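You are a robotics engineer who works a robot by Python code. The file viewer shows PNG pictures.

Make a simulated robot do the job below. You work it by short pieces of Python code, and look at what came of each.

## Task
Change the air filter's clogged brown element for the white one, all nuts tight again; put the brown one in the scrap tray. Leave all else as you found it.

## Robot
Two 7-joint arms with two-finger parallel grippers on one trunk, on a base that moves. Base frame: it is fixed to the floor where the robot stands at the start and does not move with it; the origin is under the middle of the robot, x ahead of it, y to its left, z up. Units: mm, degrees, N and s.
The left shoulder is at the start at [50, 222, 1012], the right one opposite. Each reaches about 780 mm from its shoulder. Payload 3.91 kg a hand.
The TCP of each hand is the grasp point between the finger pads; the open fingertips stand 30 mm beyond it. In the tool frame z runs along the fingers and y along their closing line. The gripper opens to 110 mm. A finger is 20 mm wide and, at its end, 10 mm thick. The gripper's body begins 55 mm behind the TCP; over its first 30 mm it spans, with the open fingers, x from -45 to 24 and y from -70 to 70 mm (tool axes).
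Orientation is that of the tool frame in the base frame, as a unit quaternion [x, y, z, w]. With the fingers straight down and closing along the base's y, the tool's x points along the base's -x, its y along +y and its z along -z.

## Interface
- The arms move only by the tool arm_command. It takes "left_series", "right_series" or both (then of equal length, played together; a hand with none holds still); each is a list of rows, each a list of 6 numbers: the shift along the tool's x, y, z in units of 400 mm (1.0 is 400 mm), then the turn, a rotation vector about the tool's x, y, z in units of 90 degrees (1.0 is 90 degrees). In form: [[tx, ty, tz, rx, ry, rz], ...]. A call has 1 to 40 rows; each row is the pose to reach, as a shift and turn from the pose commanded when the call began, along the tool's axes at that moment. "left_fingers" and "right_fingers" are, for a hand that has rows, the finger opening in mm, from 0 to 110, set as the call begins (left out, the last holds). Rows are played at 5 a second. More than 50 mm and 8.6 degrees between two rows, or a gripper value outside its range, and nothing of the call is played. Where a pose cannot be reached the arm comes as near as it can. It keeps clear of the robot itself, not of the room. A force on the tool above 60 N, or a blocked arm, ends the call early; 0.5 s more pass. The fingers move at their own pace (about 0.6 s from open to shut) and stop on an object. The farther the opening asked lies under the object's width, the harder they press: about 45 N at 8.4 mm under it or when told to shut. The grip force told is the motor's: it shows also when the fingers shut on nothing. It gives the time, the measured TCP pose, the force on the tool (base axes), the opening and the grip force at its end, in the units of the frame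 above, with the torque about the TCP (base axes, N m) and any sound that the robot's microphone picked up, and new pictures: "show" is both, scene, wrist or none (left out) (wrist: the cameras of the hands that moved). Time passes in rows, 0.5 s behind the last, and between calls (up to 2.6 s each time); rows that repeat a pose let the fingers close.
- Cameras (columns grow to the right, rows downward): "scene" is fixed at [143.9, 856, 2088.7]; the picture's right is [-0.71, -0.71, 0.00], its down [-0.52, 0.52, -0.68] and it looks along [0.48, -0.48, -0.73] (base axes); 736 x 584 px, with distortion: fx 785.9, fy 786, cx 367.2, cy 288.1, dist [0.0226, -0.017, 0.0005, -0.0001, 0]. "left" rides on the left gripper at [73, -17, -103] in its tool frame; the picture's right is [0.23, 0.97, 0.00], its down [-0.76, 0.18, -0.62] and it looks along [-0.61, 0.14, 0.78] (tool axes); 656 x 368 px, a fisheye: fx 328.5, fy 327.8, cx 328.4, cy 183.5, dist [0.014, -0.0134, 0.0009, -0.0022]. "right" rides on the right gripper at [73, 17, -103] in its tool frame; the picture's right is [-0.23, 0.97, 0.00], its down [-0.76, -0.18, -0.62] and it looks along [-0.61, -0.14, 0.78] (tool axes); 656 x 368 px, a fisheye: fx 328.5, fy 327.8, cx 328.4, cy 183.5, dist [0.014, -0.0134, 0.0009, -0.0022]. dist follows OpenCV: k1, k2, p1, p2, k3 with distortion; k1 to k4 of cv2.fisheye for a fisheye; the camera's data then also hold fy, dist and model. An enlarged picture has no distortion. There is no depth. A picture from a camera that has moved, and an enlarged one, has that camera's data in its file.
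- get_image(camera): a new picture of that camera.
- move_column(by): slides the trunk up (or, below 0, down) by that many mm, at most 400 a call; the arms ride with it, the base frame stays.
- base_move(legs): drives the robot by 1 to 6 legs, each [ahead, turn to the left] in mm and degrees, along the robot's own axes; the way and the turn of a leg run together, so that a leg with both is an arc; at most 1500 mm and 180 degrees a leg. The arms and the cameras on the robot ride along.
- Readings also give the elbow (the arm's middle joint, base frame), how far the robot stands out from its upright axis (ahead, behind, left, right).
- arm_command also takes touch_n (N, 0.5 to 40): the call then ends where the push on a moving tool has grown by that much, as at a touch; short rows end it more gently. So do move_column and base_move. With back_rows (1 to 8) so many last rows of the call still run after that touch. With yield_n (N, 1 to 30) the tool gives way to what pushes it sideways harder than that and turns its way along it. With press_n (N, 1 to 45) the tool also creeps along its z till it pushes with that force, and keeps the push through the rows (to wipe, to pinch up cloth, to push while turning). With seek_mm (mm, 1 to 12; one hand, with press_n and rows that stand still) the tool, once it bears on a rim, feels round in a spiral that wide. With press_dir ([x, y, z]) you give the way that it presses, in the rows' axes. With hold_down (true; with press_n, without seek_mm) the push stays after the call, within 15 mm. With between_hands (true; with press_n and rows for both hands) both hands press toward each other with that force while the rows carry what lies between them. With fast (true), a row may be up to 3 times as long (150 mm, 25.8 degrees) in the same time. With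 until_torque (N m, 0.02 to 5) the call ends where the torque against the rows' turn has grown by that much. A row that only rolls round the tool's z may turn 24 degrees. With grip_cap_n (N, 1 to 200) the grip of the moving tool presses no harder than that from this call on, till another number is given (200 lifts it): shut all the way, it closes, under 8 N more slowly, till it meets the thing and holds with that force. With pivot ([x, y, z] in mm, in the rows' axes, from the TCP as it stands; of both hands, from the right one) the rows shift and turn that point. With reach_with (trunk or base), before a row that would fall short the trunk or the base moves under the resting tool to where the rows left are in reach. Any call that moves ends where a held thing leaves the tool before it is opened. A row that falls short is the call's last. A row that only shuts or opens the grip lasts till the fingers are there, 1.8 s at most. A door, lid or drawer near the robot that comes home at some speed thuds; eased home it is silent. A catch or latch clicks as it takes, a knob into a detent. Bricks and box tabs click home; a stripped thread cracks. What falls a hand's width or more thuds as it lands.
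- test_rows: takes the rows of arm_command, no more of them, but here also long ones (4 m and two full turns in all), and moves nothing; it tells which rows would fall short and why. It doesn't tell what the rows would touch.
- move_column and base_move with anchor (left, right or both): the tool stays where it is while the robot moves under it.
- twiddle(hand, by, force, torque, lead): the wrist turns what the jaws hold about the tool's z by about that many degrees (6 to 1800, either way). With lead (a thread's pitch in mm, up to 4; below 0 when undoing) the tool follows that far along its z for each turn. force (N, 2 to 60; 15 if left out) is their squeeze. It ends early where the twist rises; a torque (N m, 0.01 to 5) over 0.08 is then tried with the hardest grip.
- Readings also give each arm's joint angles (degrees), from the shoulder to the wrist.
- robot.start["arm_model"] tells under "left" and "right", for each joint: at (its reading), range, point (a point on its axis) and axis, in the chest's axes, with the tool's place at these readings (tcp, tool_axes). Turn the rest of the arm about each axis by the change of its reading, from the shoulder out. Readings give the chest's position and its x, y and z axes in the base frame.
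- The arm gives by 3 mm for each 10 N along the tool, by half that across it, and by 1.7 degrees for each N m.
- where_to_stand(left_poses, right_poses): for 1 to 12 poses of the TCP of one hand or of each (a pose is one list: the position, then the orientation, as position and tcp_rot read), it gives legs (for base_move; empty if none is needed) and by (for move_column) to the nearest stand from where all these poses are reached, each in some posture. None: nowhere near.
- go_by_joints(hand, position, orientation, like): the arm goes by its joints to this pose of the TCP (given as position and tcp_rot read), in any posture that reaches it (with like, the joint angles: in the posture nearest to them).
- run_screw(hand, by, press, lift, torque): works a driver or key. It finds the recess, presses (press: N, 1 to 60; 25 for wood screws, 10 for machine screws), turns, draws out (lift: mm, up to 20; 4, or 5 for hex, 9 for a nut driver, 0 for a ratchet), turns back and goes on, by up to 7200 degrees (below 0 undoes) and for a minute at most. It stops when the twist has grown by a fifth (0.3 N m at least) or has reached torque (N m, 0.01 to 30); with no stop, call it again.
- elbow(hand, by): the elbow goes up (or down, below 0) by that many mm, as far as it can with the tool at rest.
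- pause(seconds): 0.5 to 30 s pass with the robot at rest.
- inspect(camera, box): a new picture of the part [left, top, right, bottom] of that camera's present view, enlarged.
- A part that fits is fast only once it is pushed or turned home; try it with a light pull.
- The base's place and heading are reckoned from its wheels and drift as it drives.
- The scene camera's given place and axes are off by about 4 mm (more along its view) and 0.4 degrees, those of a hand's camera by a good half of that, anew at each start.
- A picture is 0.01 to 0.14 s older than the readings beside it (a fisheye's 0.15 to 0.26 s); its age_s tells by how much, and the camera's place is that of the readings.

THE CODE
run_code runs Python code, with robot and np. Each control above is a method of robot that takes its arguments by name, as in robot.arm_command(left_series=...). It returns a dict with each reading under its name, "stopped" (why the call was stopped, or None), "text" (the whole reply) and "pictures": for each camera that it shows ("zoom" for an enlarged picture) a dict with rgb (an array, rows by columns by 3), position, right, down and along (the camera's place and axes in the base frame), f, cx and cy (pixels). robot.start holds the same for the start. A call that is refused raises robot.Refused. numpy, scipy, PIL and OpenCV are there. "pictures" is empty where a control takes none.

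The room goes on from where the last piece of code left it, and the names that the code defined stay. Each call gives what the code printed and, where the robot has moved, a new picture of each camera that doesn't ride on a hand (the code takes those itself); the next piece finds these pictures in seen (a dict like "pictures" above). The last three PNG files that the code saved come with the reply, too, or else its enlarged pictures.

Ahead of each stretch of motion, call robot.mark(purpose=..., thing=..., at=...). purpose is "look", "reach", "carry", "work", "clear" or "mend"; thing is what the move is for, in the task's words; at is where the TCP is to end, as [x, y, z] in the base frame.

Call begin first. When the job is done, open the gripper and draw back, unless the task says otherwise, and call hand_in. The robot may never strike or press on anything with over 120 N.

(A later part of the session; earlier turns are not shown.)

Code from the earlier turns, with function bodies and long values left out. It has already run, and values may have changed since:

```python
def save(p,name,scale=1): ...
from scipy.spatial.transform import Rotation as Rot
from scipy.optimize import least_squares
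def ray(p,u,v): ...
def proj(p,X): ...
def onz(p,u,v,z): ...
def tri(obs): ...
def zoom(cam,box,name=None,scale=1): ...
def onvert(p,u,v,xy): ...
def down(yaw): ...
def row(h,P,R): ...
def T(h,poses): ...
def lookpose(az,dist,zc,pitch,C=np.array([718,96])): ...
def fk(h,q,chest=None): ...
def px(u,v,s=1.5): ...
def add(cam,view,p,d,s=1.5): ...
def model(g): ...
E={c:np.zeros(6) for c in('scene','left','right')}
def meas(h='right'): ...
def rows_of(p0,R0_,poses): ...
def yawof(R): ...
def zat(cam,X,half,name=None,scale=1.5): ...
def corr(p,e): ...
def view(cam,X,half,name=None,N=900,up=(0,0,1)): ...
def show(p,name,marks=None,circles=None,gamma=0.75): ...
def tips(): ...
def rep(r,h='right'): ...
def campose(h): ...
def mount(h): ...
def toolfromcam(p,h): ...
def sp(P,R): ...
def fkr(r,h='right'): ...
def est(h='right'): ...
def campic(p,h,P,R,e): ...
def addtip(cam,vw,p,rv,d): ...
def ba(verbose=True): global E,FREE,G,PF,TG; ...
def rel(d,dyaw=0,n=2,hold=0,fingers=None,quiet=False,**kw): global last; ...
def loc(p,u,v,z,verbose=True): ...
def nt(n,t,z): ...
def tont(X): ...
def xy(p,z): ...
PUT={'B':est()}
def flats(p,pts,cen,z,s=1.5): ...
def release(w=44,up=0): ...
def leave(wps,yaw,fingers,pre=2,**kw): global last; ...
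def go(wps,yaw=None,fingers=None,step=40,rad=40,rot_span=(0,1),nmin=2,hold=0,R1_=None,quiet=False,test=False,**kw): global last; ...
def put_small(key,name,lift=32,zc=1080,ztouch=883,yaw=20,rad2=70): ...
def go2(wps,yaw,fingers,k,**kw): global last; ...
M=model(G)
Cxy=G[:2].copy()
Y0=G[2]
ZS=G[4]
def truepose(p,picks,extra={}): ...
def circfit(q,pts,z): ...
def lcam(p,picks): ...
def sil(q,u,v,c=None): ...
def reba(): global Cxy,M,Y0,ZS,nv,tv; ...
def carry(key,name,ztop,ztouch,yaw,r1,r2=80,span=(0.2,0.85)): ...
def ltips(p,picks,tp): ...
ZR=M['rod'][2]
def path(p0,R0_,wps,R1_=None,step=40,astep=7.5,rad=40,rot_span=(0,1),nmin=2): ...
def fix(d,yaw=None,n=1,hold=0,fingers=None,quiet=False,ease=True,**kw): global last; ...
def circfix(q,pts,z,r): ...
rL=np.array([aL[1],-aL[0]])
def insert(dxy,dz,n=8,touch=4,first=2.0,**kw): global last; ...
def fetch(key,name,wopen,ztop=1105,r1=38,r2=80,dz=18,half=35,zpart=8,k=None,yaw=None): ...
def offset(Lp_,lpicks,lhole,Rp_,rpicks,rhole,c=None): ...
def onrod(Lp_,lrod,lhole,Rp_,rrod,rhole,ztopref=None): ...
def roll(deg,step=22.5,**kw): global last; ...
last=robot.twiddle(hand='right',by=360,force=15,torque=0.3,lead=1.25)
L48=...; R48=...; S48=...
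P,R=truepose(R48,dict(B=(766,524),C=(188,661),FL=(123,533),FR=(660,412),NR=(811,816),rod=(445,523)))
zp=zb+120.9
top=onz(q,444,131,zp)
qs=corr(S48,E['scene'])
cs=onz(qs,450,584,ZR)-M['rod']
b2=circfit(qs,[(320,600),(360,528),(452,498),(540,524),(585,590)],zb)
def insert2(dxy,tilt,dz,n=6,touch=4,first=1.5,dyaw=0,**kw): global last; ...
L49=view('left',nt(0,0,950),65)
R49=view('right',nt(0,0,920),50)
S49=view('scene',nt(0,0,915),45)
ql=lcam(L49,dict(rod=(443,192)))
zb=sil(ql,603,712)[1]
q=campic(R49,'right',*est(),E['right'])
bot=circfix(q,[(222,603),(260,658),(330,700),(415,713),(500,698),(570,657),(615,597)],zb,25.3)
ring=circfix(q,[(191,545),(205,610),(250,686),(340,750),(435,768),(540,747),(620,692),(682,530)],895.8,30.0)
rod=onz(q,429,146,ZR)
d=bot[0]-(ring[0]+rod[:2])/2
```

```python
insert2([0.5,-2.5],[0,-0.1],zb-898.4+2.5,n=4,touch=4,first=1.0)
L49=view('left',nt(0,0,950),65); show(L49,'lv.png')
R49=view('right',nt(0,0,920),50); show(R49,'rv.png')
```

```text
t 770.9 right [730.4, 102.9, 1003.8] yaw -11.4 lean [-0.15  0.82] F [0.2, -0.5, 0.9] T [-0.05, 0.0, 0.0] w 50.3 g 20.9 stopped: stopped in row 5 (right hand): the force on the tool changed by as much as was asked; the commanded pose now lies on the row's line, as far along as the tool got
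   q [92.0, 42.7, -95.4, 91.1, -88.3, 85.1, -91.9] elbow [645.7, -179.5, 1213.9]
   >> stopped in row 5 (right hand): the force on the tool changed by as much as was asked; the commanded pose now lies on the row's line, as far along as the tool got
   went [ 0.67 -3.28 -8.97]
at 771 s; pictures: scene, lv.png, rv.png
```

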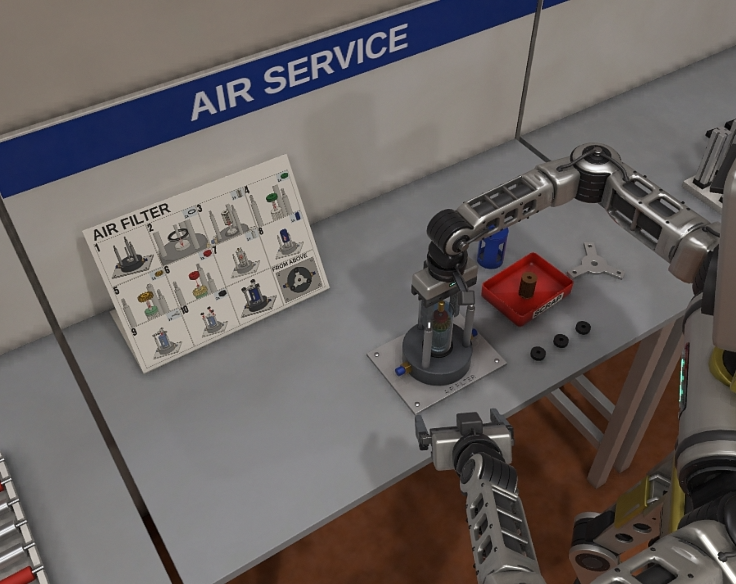

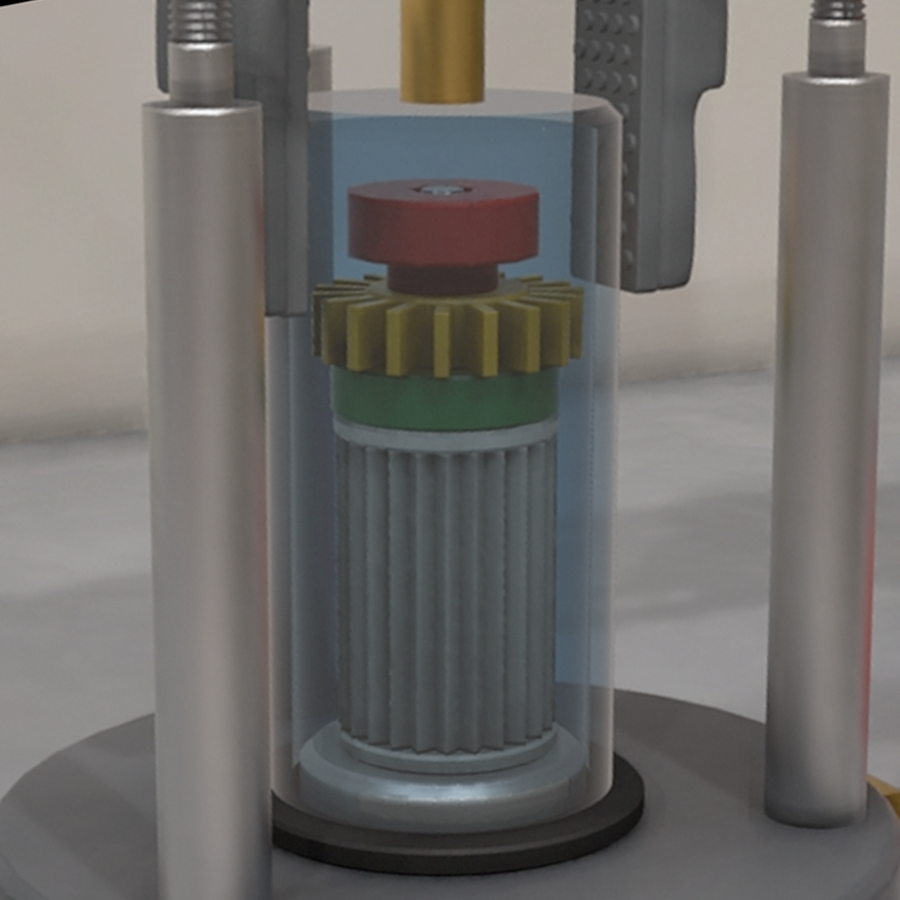

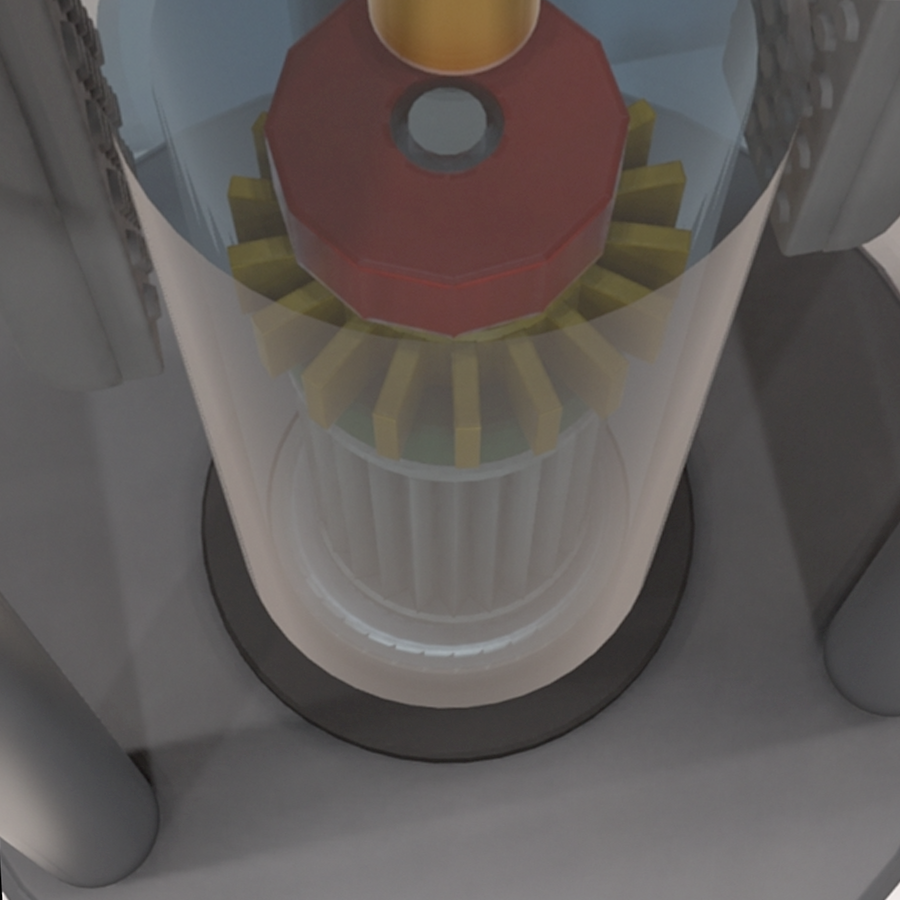

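```python
robot.mark(purpose='clear',thing='clear bowl of the air filter',at=list(meas()[0])); release(72)
Pp,Rq=PUT['guard']; p0=est()[0]
robot.mark(purpose='reach',thing='blue guard of the air filter',at=list(Pp))
go([xy(p0,1100),xy(Pp,1090),Pp+[0,0,42]],yaw=yawof(Rq),rad=[36,80],hold=1)
R50=view('right',xy(Pp,930),55); show(R50,'rv.png',[xy(Pp,941)])
L50=view('left',nt(0,0,960),80); show(L50,'lv.png',[M['pin']+[0,0,0]])
```

```text
t 774.9 right [836.8, -188.7, 982.5] yaw -11.9 lean [-0.02 -0.23] F [1.0, 0.1, -0.6] T [0.0, 0.03, 0.01] w 72.5 g 0.1 stopped: None
   q [90.2, 72.6, -96.6, 74.5, -88.4, 84.0, -137.9] elbow [581.6, -314.8, 1200.6]
   err [-0.31 -0.17  0.74] rows 16
at 775 s; pictures: scene, rv.png, lv.png
```

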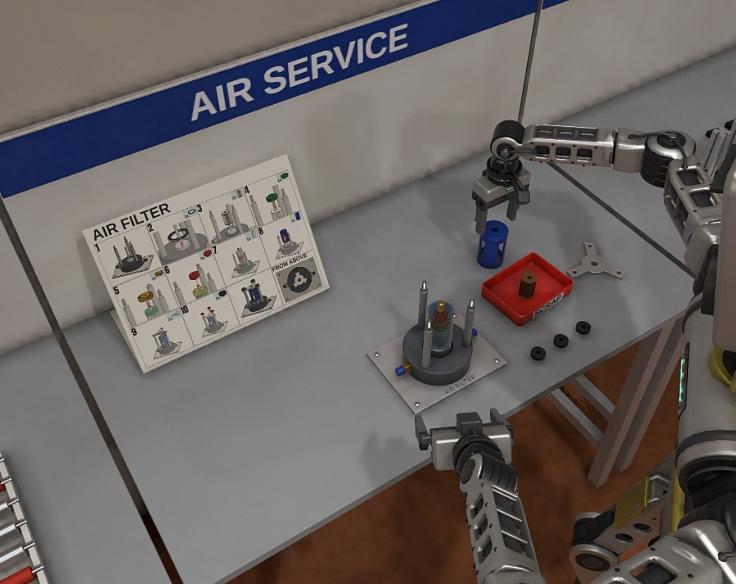

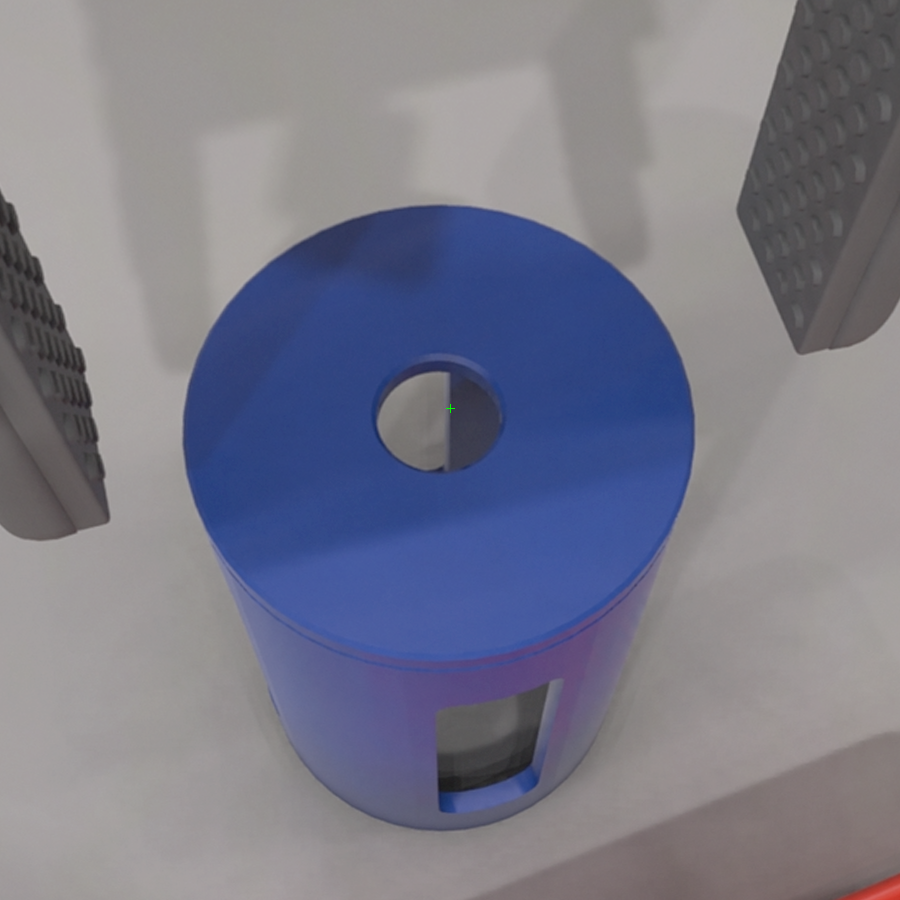

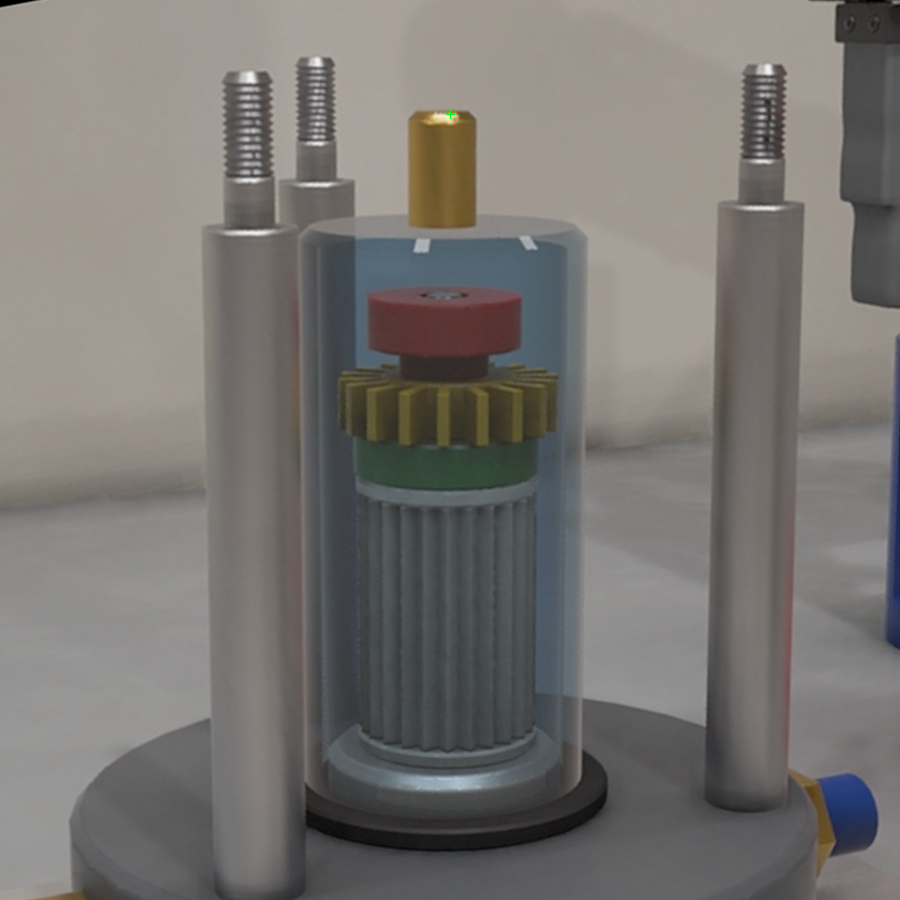

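```python
X,P=loc(R50,438,413,941.3)
fix([X[0]-P[0],X[1]-P[1],940.3-P[2]],n=3,fingers=69)
rel([0,0,0],n=1,hold=3,fingers=35,grip_cap_n=30)
Pg,Rg=est(); print(Pg)
if 55<last['right_grip_width']<61:
    robot.mark(purpose='carry',thing='blue guard of the air filter',at=list(nt(0,0,1002)))
    go([xy(Pg,1160),nt(0,0,1160),nt(0,0,1098)],R1_=Rot.from_euler('z',Y0-yawof(Rg),degrees=True)*Rg,rad=[110,32],step=36,hold=1)
    R51=view('right',nt(0,0,1035),85); show(R51,'rv.png',[M[k] for k in('A','B','C')])
    L51=view('left',nt(0,0,1030),70); show(L51,'lv.png')
    S51=view('scene',nt(0,0,1035),70); show(S51,'sv.png')
```

```text
point [ 836.77 -187.37  941.3 ] tcp [ 837.19 -187.73  982.93] offset from axis [-0.38  0.54] offset from tcp [-0.41  0.36]
t 776.0 right [834.1, -188.4, 941.1] yaw -11.8 lean [0.24 0.09] F [-0.1, 0.2, -0.1] T [-0.02, -0.01, -0.02] w 69.4 g 0.0 stopped: None
   q [84.8, 72.0, -97.7, 73.9, -88.1, 77.2, -137.9] elbow [581.7, -312.2, 1189.0]
t 777.4 right [834.1, -188.5, 940.9] yaw -11.8 lean [0.24 0.09] F [0.6, -0.3, -0.4] T [-0.04, -0.01, -0.02] w 58.6 g 27.5 stopped: None
   q [84.8, 72.0, -97.7, 73.9, -88.1, 77.2, -137.9] elbow [581.7, -312.2, 1189.0]
[ 834.97 -188.06  940.86]
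t 781.3 right [732.6, 104.6, 1097.2] yaw -11.8 lean [0.24 0.09] F [-0.2, -0.2, -0.3] T [-0.02, -0.02, 0.0] w 58.6 g 27.1 stopped: None
   q [101.0, 40.9, -90.3, 88.0, -82.1, 97.0, -92.2] elbow [640.1, -171.0, 1252.2]
   err [2.37 0.99 0.12] rows 19
at 781 s; pictures: scene, rv.png, lv.png, sv.png
```

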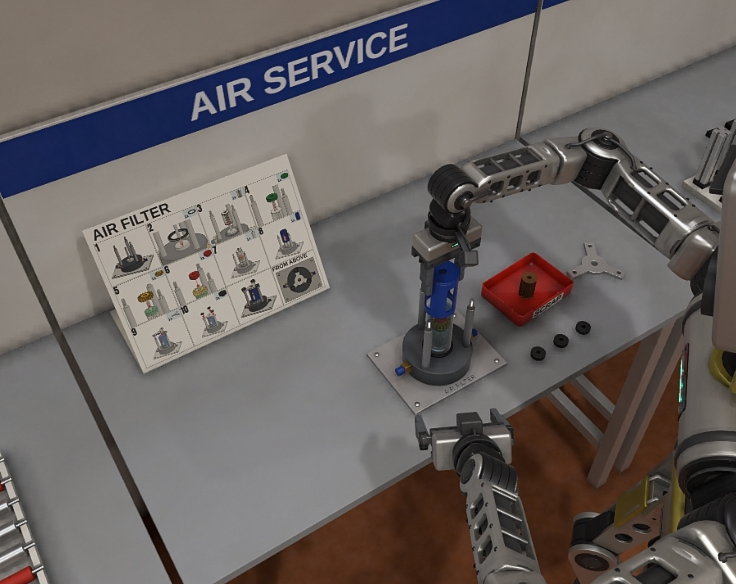

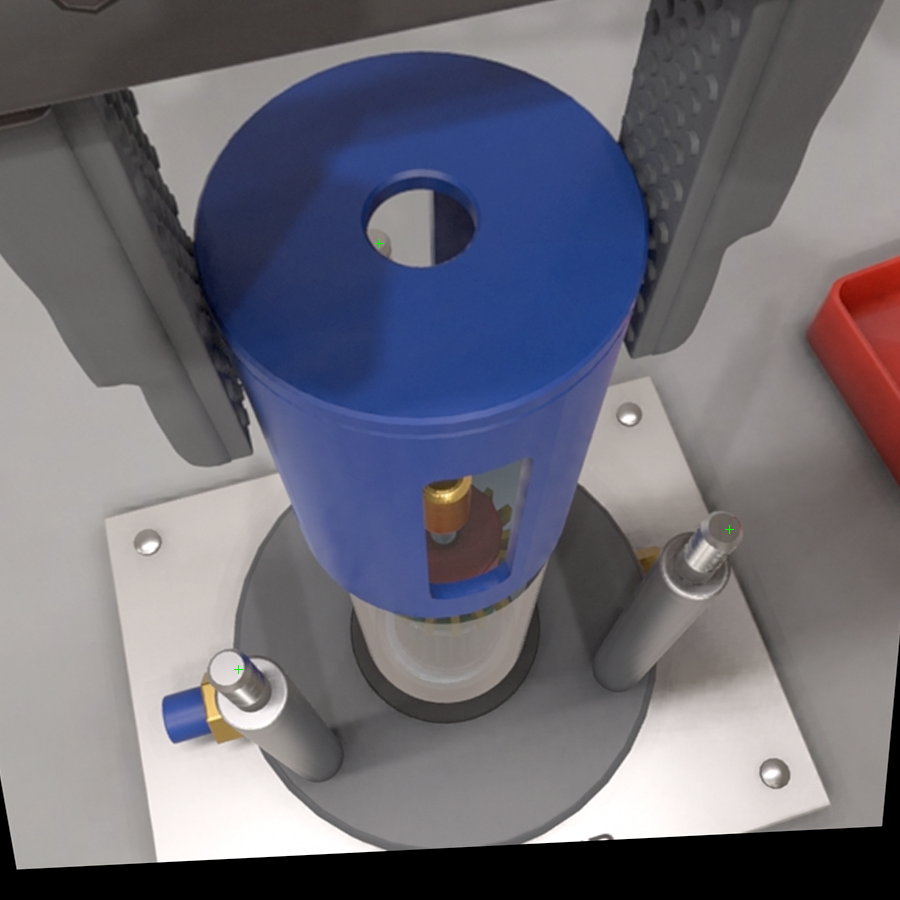

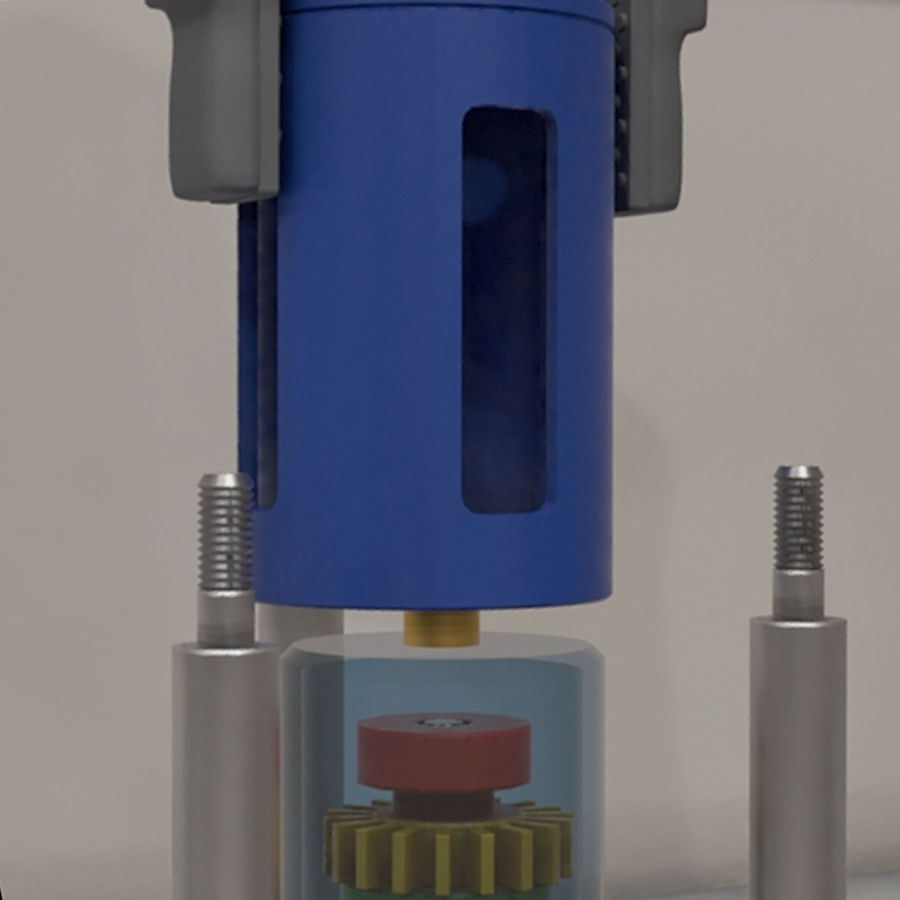

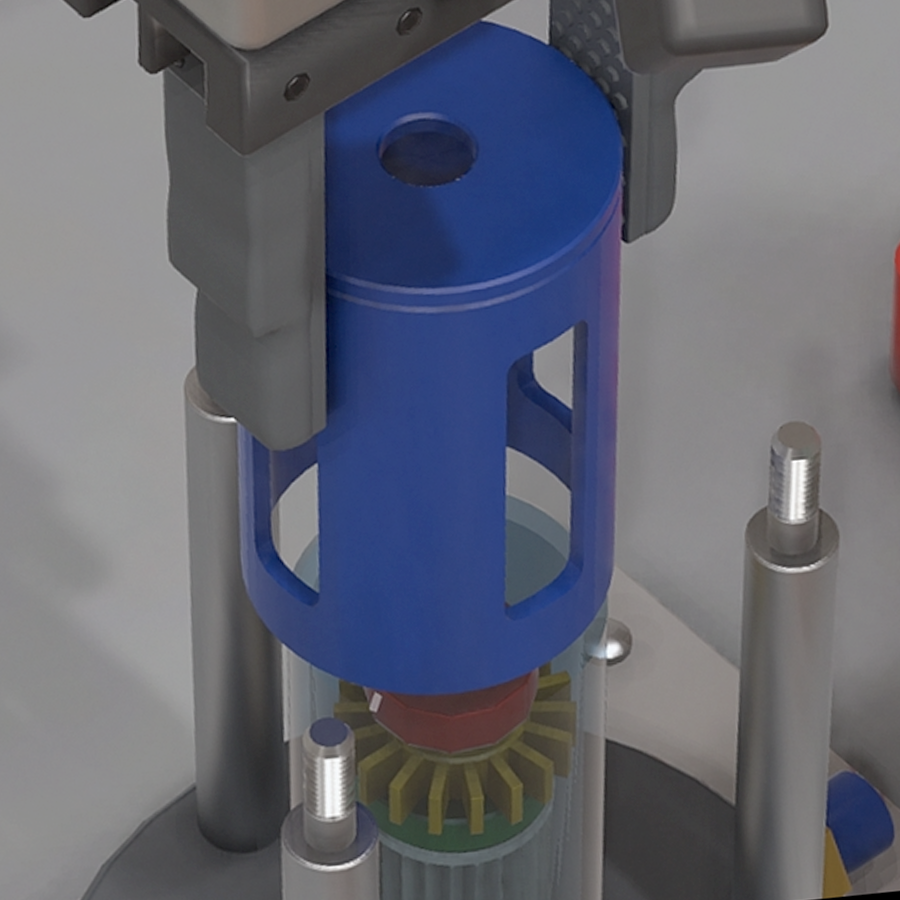

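```python
ql=lcam(L51,dict(C=(224,476),B=(798,468),rod=(443,721)))
print(sil(ql,612,594),sil(ql,614,25),sil(ql,238,210),sil(ql,613,210),'bowl',sil(ql,279,660),sil(ql,605,660))
zb=sil(ql,612,594)[1]; zt=zb+92
P,R=truepose(R51,dict(B=(722,529),C=(227,666),FL=(147,542),FR=(629,414),NR=(774,773)))
q=campic(R51,'right',P,R,E['right'])
top=onz(q,421,218,zt); print('top',top[:2]-Cxy,R.inv().apply(top-P))
bot=circfix(q,[(313,552),(350,594),(395,612),(440,618),(490,608),(530,583),(555,548)],zb,29.2); print('bottom R',bot[0]-Cxy,bot[1])
qs=corr(S51,E['scene']); cs=(onz(qs,329,732,ZS)-M['C']+onz(qs,797,436,ZS)-M['B'])/2; print('scene err',cs)
print('scene top',(onz(qs,428,150,zt)-cs)[:2]-Cxy)
b2=circfix(qs,[(243,575),(270,635),(340,680),(430,695),(520,677),(585,632),(612,570)],zb,29.2); print('scene bottom',b2[0]-cs[:2]-Cxy,b2[1])
```

```text
lcam [-0.11 -0.43  0.91 -0.01  0.    0.02] [ 0.76 -0.45 -0.44 -0.74 -0.35  1.12]
(26.39, 1007.3) (26.57, 1095.71) (-31.8, 1067.03) (26.46, 1067.05) bowl (-25.51, 997.0) (25.31, 996.99)
true [ 732.72  104.52 1097.6 ] corr [-0.08 -0.57 -0.51 -0.01 -0.05  0.05] res [-0.03 -0.66  0.44  1.16 -0.   -0.28 -0.34 -0.12 -0.3  -0.63]
top [4.25 0.1 ] [-1.99  0.09 -1.69]
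bottom R [ 3.88 -0.04] [ 0.12  0.25 -0.38 -0.17  0.13  0.26 -0.09]
scene err [ 0.01 -0.53  0.  ]
scene top [4.04 0.61]
scene bottom [4.29 0.85] [ 0.05  0.39 -0.05 -0.27 -0.07  0.27  0.16]
at 781 s; pictures: none, as the robot has not moved
```

```python
insert2([-3.9,-0.3],[0,0],zb-911+2.5,n=9,touch=4,first=1.5)
L52=view('left',nt(0,0,965),75); show(L52,'lv.png')
R52=view('right',nt(0,0,1000),60); show(R52,'rv.png')
```

```text
t 786.1 right [727.3, 104.8, 1002.8] yaw -11.8 lean [0.35 0.08] F [0.1, -0.8, 1.1] T [-0.04, 0.03, 0.03] w 58.6 g 26.2 stopped: stopped in row 10 (right hand): the force on the tool changed by as much as was asked; the commanded pose now lies on the row's line, as far along as the tool got
   q [91.7, 42.1, -94.8, 91.5, -89.1, 86.2, -90.4] elbow [648.1, -174.2, 1212.0]
   >> stopped in row 10 (right hand): the force on the tool changed by as much as was asked; the commanded pose now lies on the row's line, as far along as the tool got
   went [ -4.84   0.38 -95.57]
at 786 s; pictures: scene, lv.png, rv.png
```

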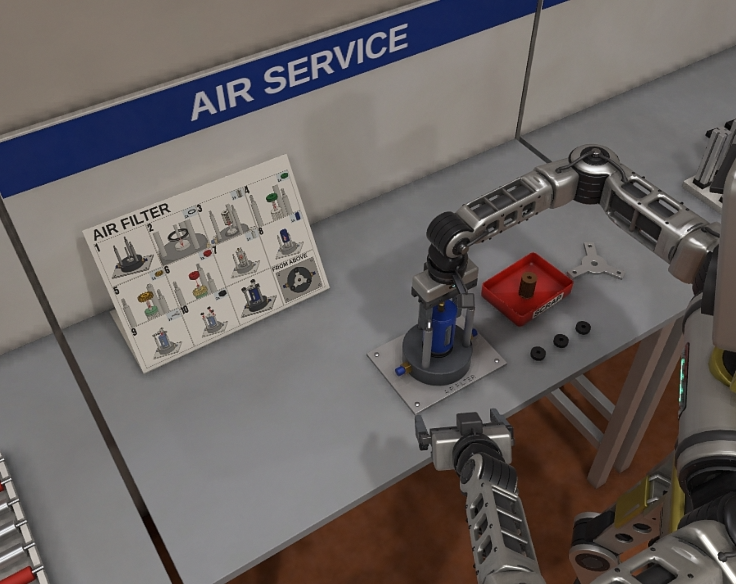

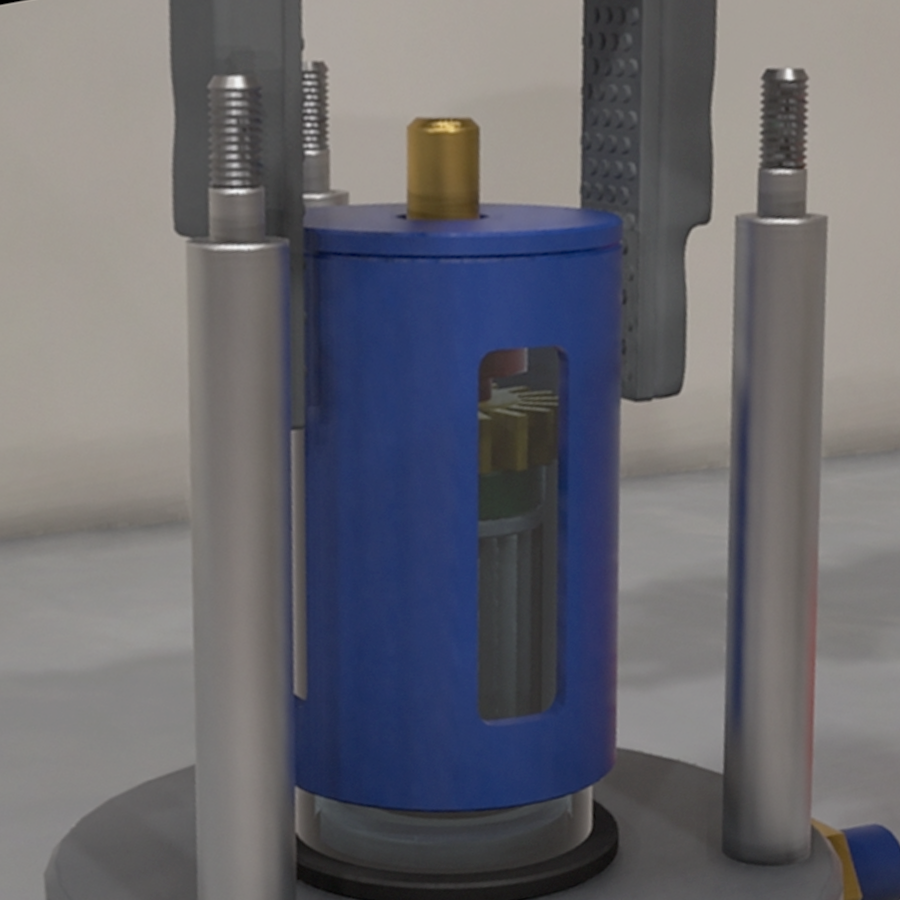

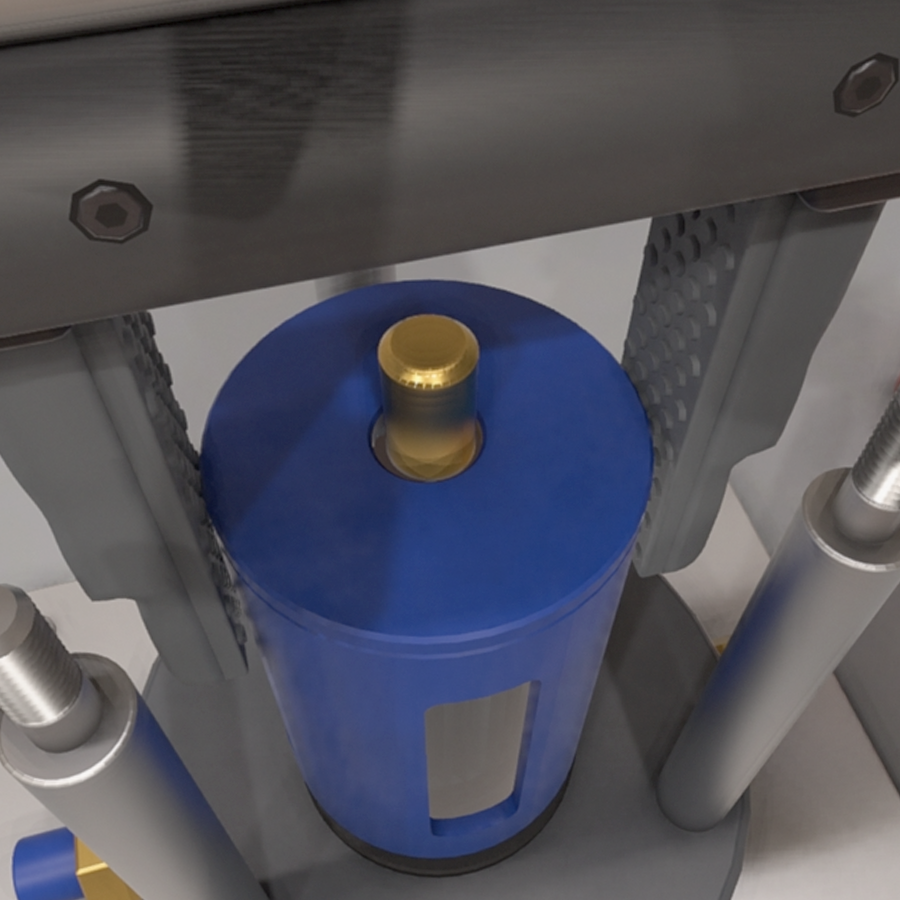

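```python
robot.mark(purpose='clear',thing='blue guard of the air filter',at=list(meas()[0])); release(103)
Pp,Rq=PUT['spider']; p0=est()[0]
robot.mark(purpose='reach',thing='spider clamp of the air filter',at=list(Pp))
go([xy(p0,1105),xy(Pp,1095),Pp+[0,0,22]],yaw=yawof(Rq),rad=[36,110],hold=1)
R53=view('right',xy(Pp,858),85); show(R53,'rv.png')
```

```text
t 791.2 right [672.2, -319.6, 901.3] yaw -14.4 lean [-0.21  0.14] F [-1.0, 0.2, -1.0] T [-0.02, 0.03, 0.01] w 103.3 g 0.1 stopped: None
   q [96.4, 109.9, -115.7, 103.9, -96.9, 71.6, -141.7] elbow [417.2, -409.6, 1184.9]
   err [ 0.73 -1.31 -0.48] rows 21
at 791 s; pictures: scene, rv.png
```

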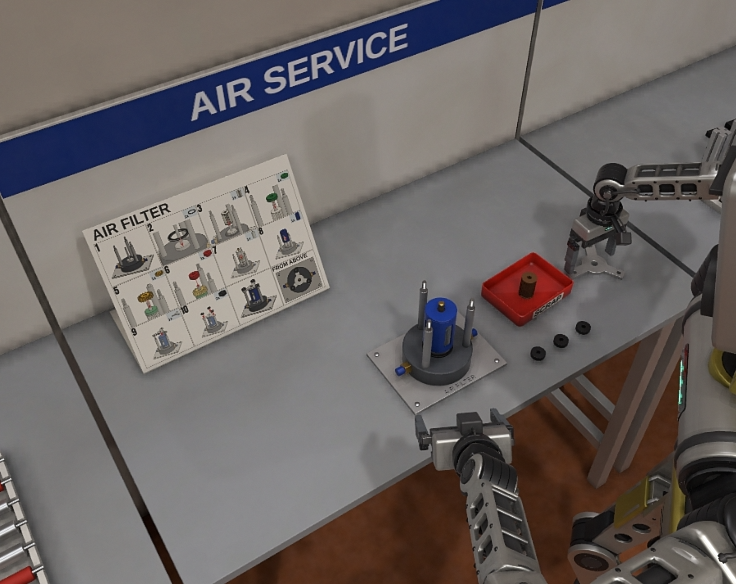

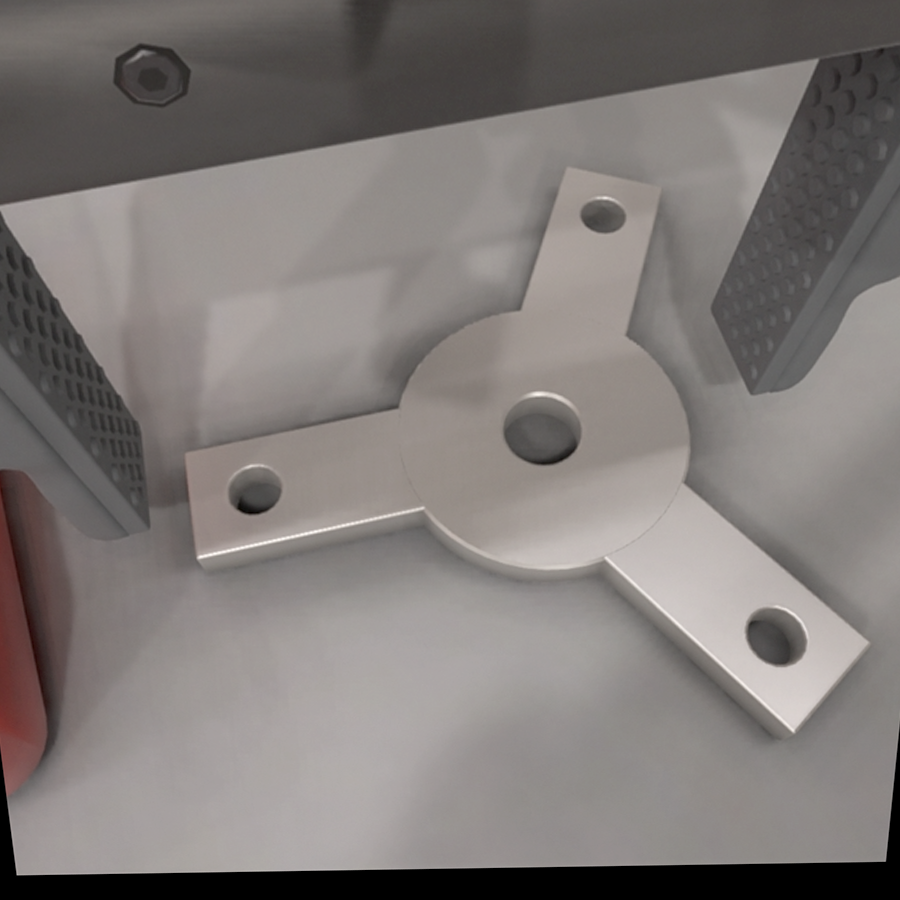

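```python
def spiderfit(q,picks,x0):
    def pts(x):
        o={'O':x[:3]}
        for n,a in(('A',0),('B',240),('C',120)): o[n]=x[:3]+54.95*np.array([np.cos(np.radians(a+x[3])),np.sin(np.radians(a+x[3])),0])
        return o
    s=least_squares(lambda x:np.ravel([proj(q,pts(x)[n])[0]-uv for n,uv in picks.items()]),x0); print('spider',s.x,s.fun); return s.x
P,R=est(); q=campic(R53,'right',P,R,E['right'])
sx=spiderfit(q,dict(C=(255,489),O=(542,428),A=(603,215),B=(776,636)),np.r_[P[:2],858,-45])
g=sx[:3]+19.5*np.array([np.cos(np.radians(sx[3]+120)),np.sin(np.radians(sx[3]+120)),0])+[0,0,-8+1.4+30]
print(g,P,sx[3]+30)
fix(g-P,yaw=sx[3]+30,n=2,fingers=101)
rel([0,0,0],n=1,hold=2,fingers=82,grip_cap_n=200)
Pg,Rg=est(); print(Pg)
if 92<last['right_grip_width']<96:
    SPG=nt(19.5*np.cos(np.radians(120)),19.5*np.sin(np.radians(120)),1035); YS=Y0+30
    robot.mark(purpose='carry',thing='spider clamp of the air filter',at=list(SPG))
    go([xy(Pg,1100),xy(SPG,1105),xy(SPG,1064)],R1_=Rot.from_euler('z',YS-yawof(Rg),degrees=True)*Rg,rad=[130,30],rot_span=(0.15,0.85),hold=1)
    R54=view('right',xy(SPG,1030)-[0,12,0],85); show(R54,'rv.png',[M[k] for k in('A','B','C')])
    L54=view('left',nt(0,0,1020),75); show(L54,'lv.png')
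    S54=view('scene',nt(0,0,1025),75); show(S54,'sv.png')
```

```text
spider [ 666.05 -336.    858.46  -45.06] [-0.21  0.23  0.35  0.32  0.27 -0.3  -0.32 -0.27]
[ 671.12 -317.17  881.86] [ 671.51 -318.59  901.44] -15.06320618535699
t 792.1 right [672.4, -319.1, 883.1] yaw -15.2 lean [ 0.21 -0.14] F [-0.7, -0.5, -1.0] T [-0.01, 0.01, 0.02] w 101.3 g 0.1 stopped: None
   q [95.2, 108.4, -118.6, 102.9, -97.6, 67.3, -139.9] elbow [421.6, -410.8, 1184.2]
t 793.1 right [672.4, -319.1, 883.2] yaw -15.2 lean [ 0.23 -0.03] F [-1.4, 0.6, 0.0] T [0.06, -0.04, 0.0] w 94.2 g 44.8 stopped: None
   q [95.2, 108.4, -118.6, 102.8, -97.5, 67.3, -140.0] elbow [421.6, -410.8, 1184.2]
[ 672.14 -318.25  883.16]
t 797.3 right [725.4, 122.6, 1063.6] yaw 18.2 lean [ 0.04 -0.23] F [-0.9, -0.5, -0.6] T [-0.01, -0.02, 0.0] w 94.2 g 44.8 stopped: None
   q [95.8, 38.3, -89.7, 88.1, -85.5, 94.1, -119.8] elbow [645.8, -152.5, 1232.2]
   err [ 1.12  2.23 -0.5 ] rows 20
at 797 s; pictures: scene, rv.png, lv.png, sv.png
```

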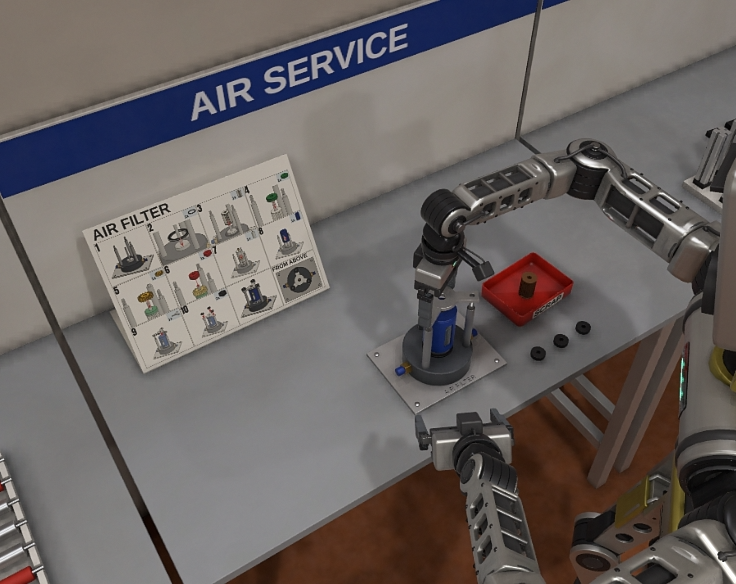

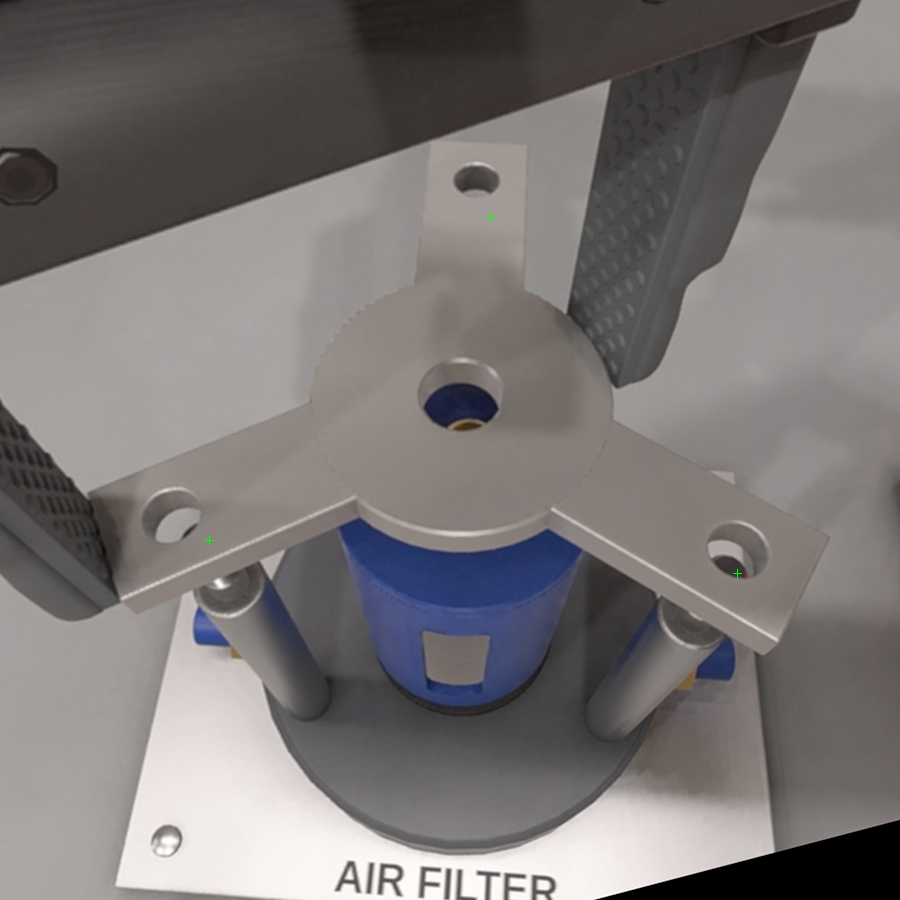

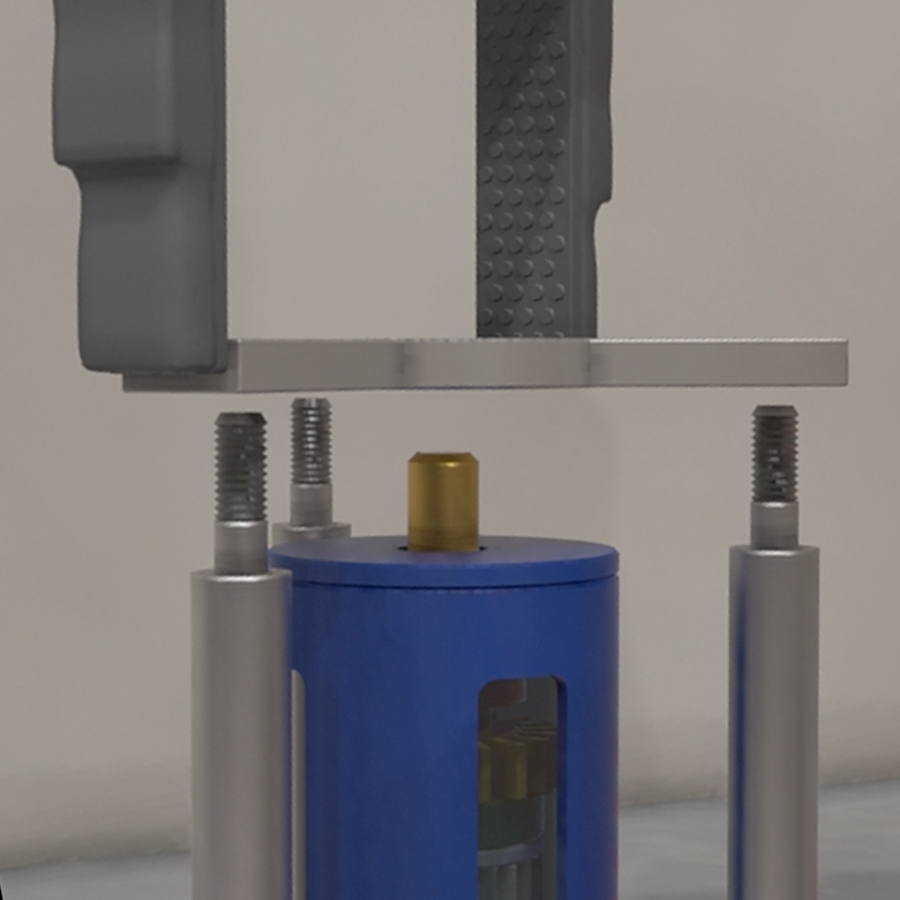

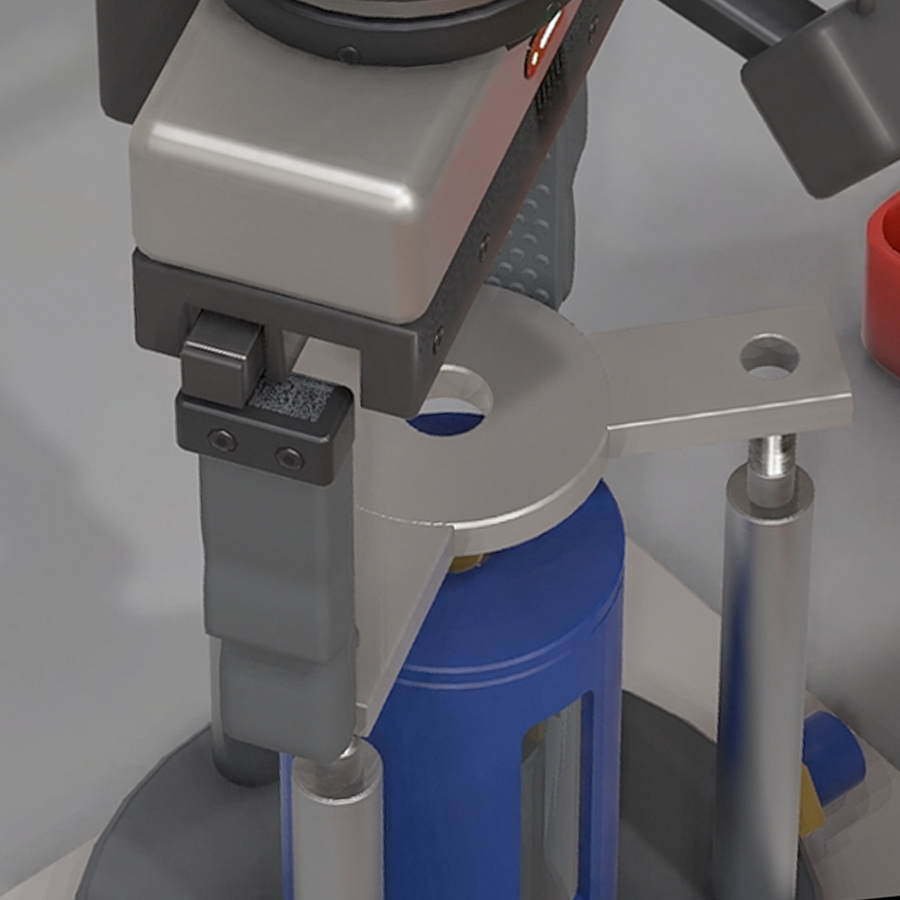

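```python
ql=lcam(L54,dict(C=(241,414),A=(311,400),B=(775.5,407),pin=(443.5,455)))
Sb=view('scene',nt(0,0,950),120); show(Sb,'sv.png',[M[k] for k in('NR','NL','FL','FR')]+[xy(M[k],1003.3) for k in 'ABC'],circles=[(xy(M[k],1003.3),7.5) for k in 'ABC'])
show(S54,'sv2.png',circles=[(xy(M[k],1003.3),7.5) for k in 'ABC'])
Rb=view('right',nt(0,0,950),110); show(Rb,'rv.png',[M[k] for k in('NR','NL','FL','FR')],circles=[(xy(M[k],1003.3),7.5) for k in 'ABC']+[(nt(0,0,895.8),30)])
```

```text
lcam [-0.03 -0.04  0.74 -0.04 -0.03 -0.01] [-0.27  0.57 -0.03 -0.26 -0.11  0.04  0.46 -0.58]
at 797 s; pictures: sv.png, sv2.png, rv.png
```

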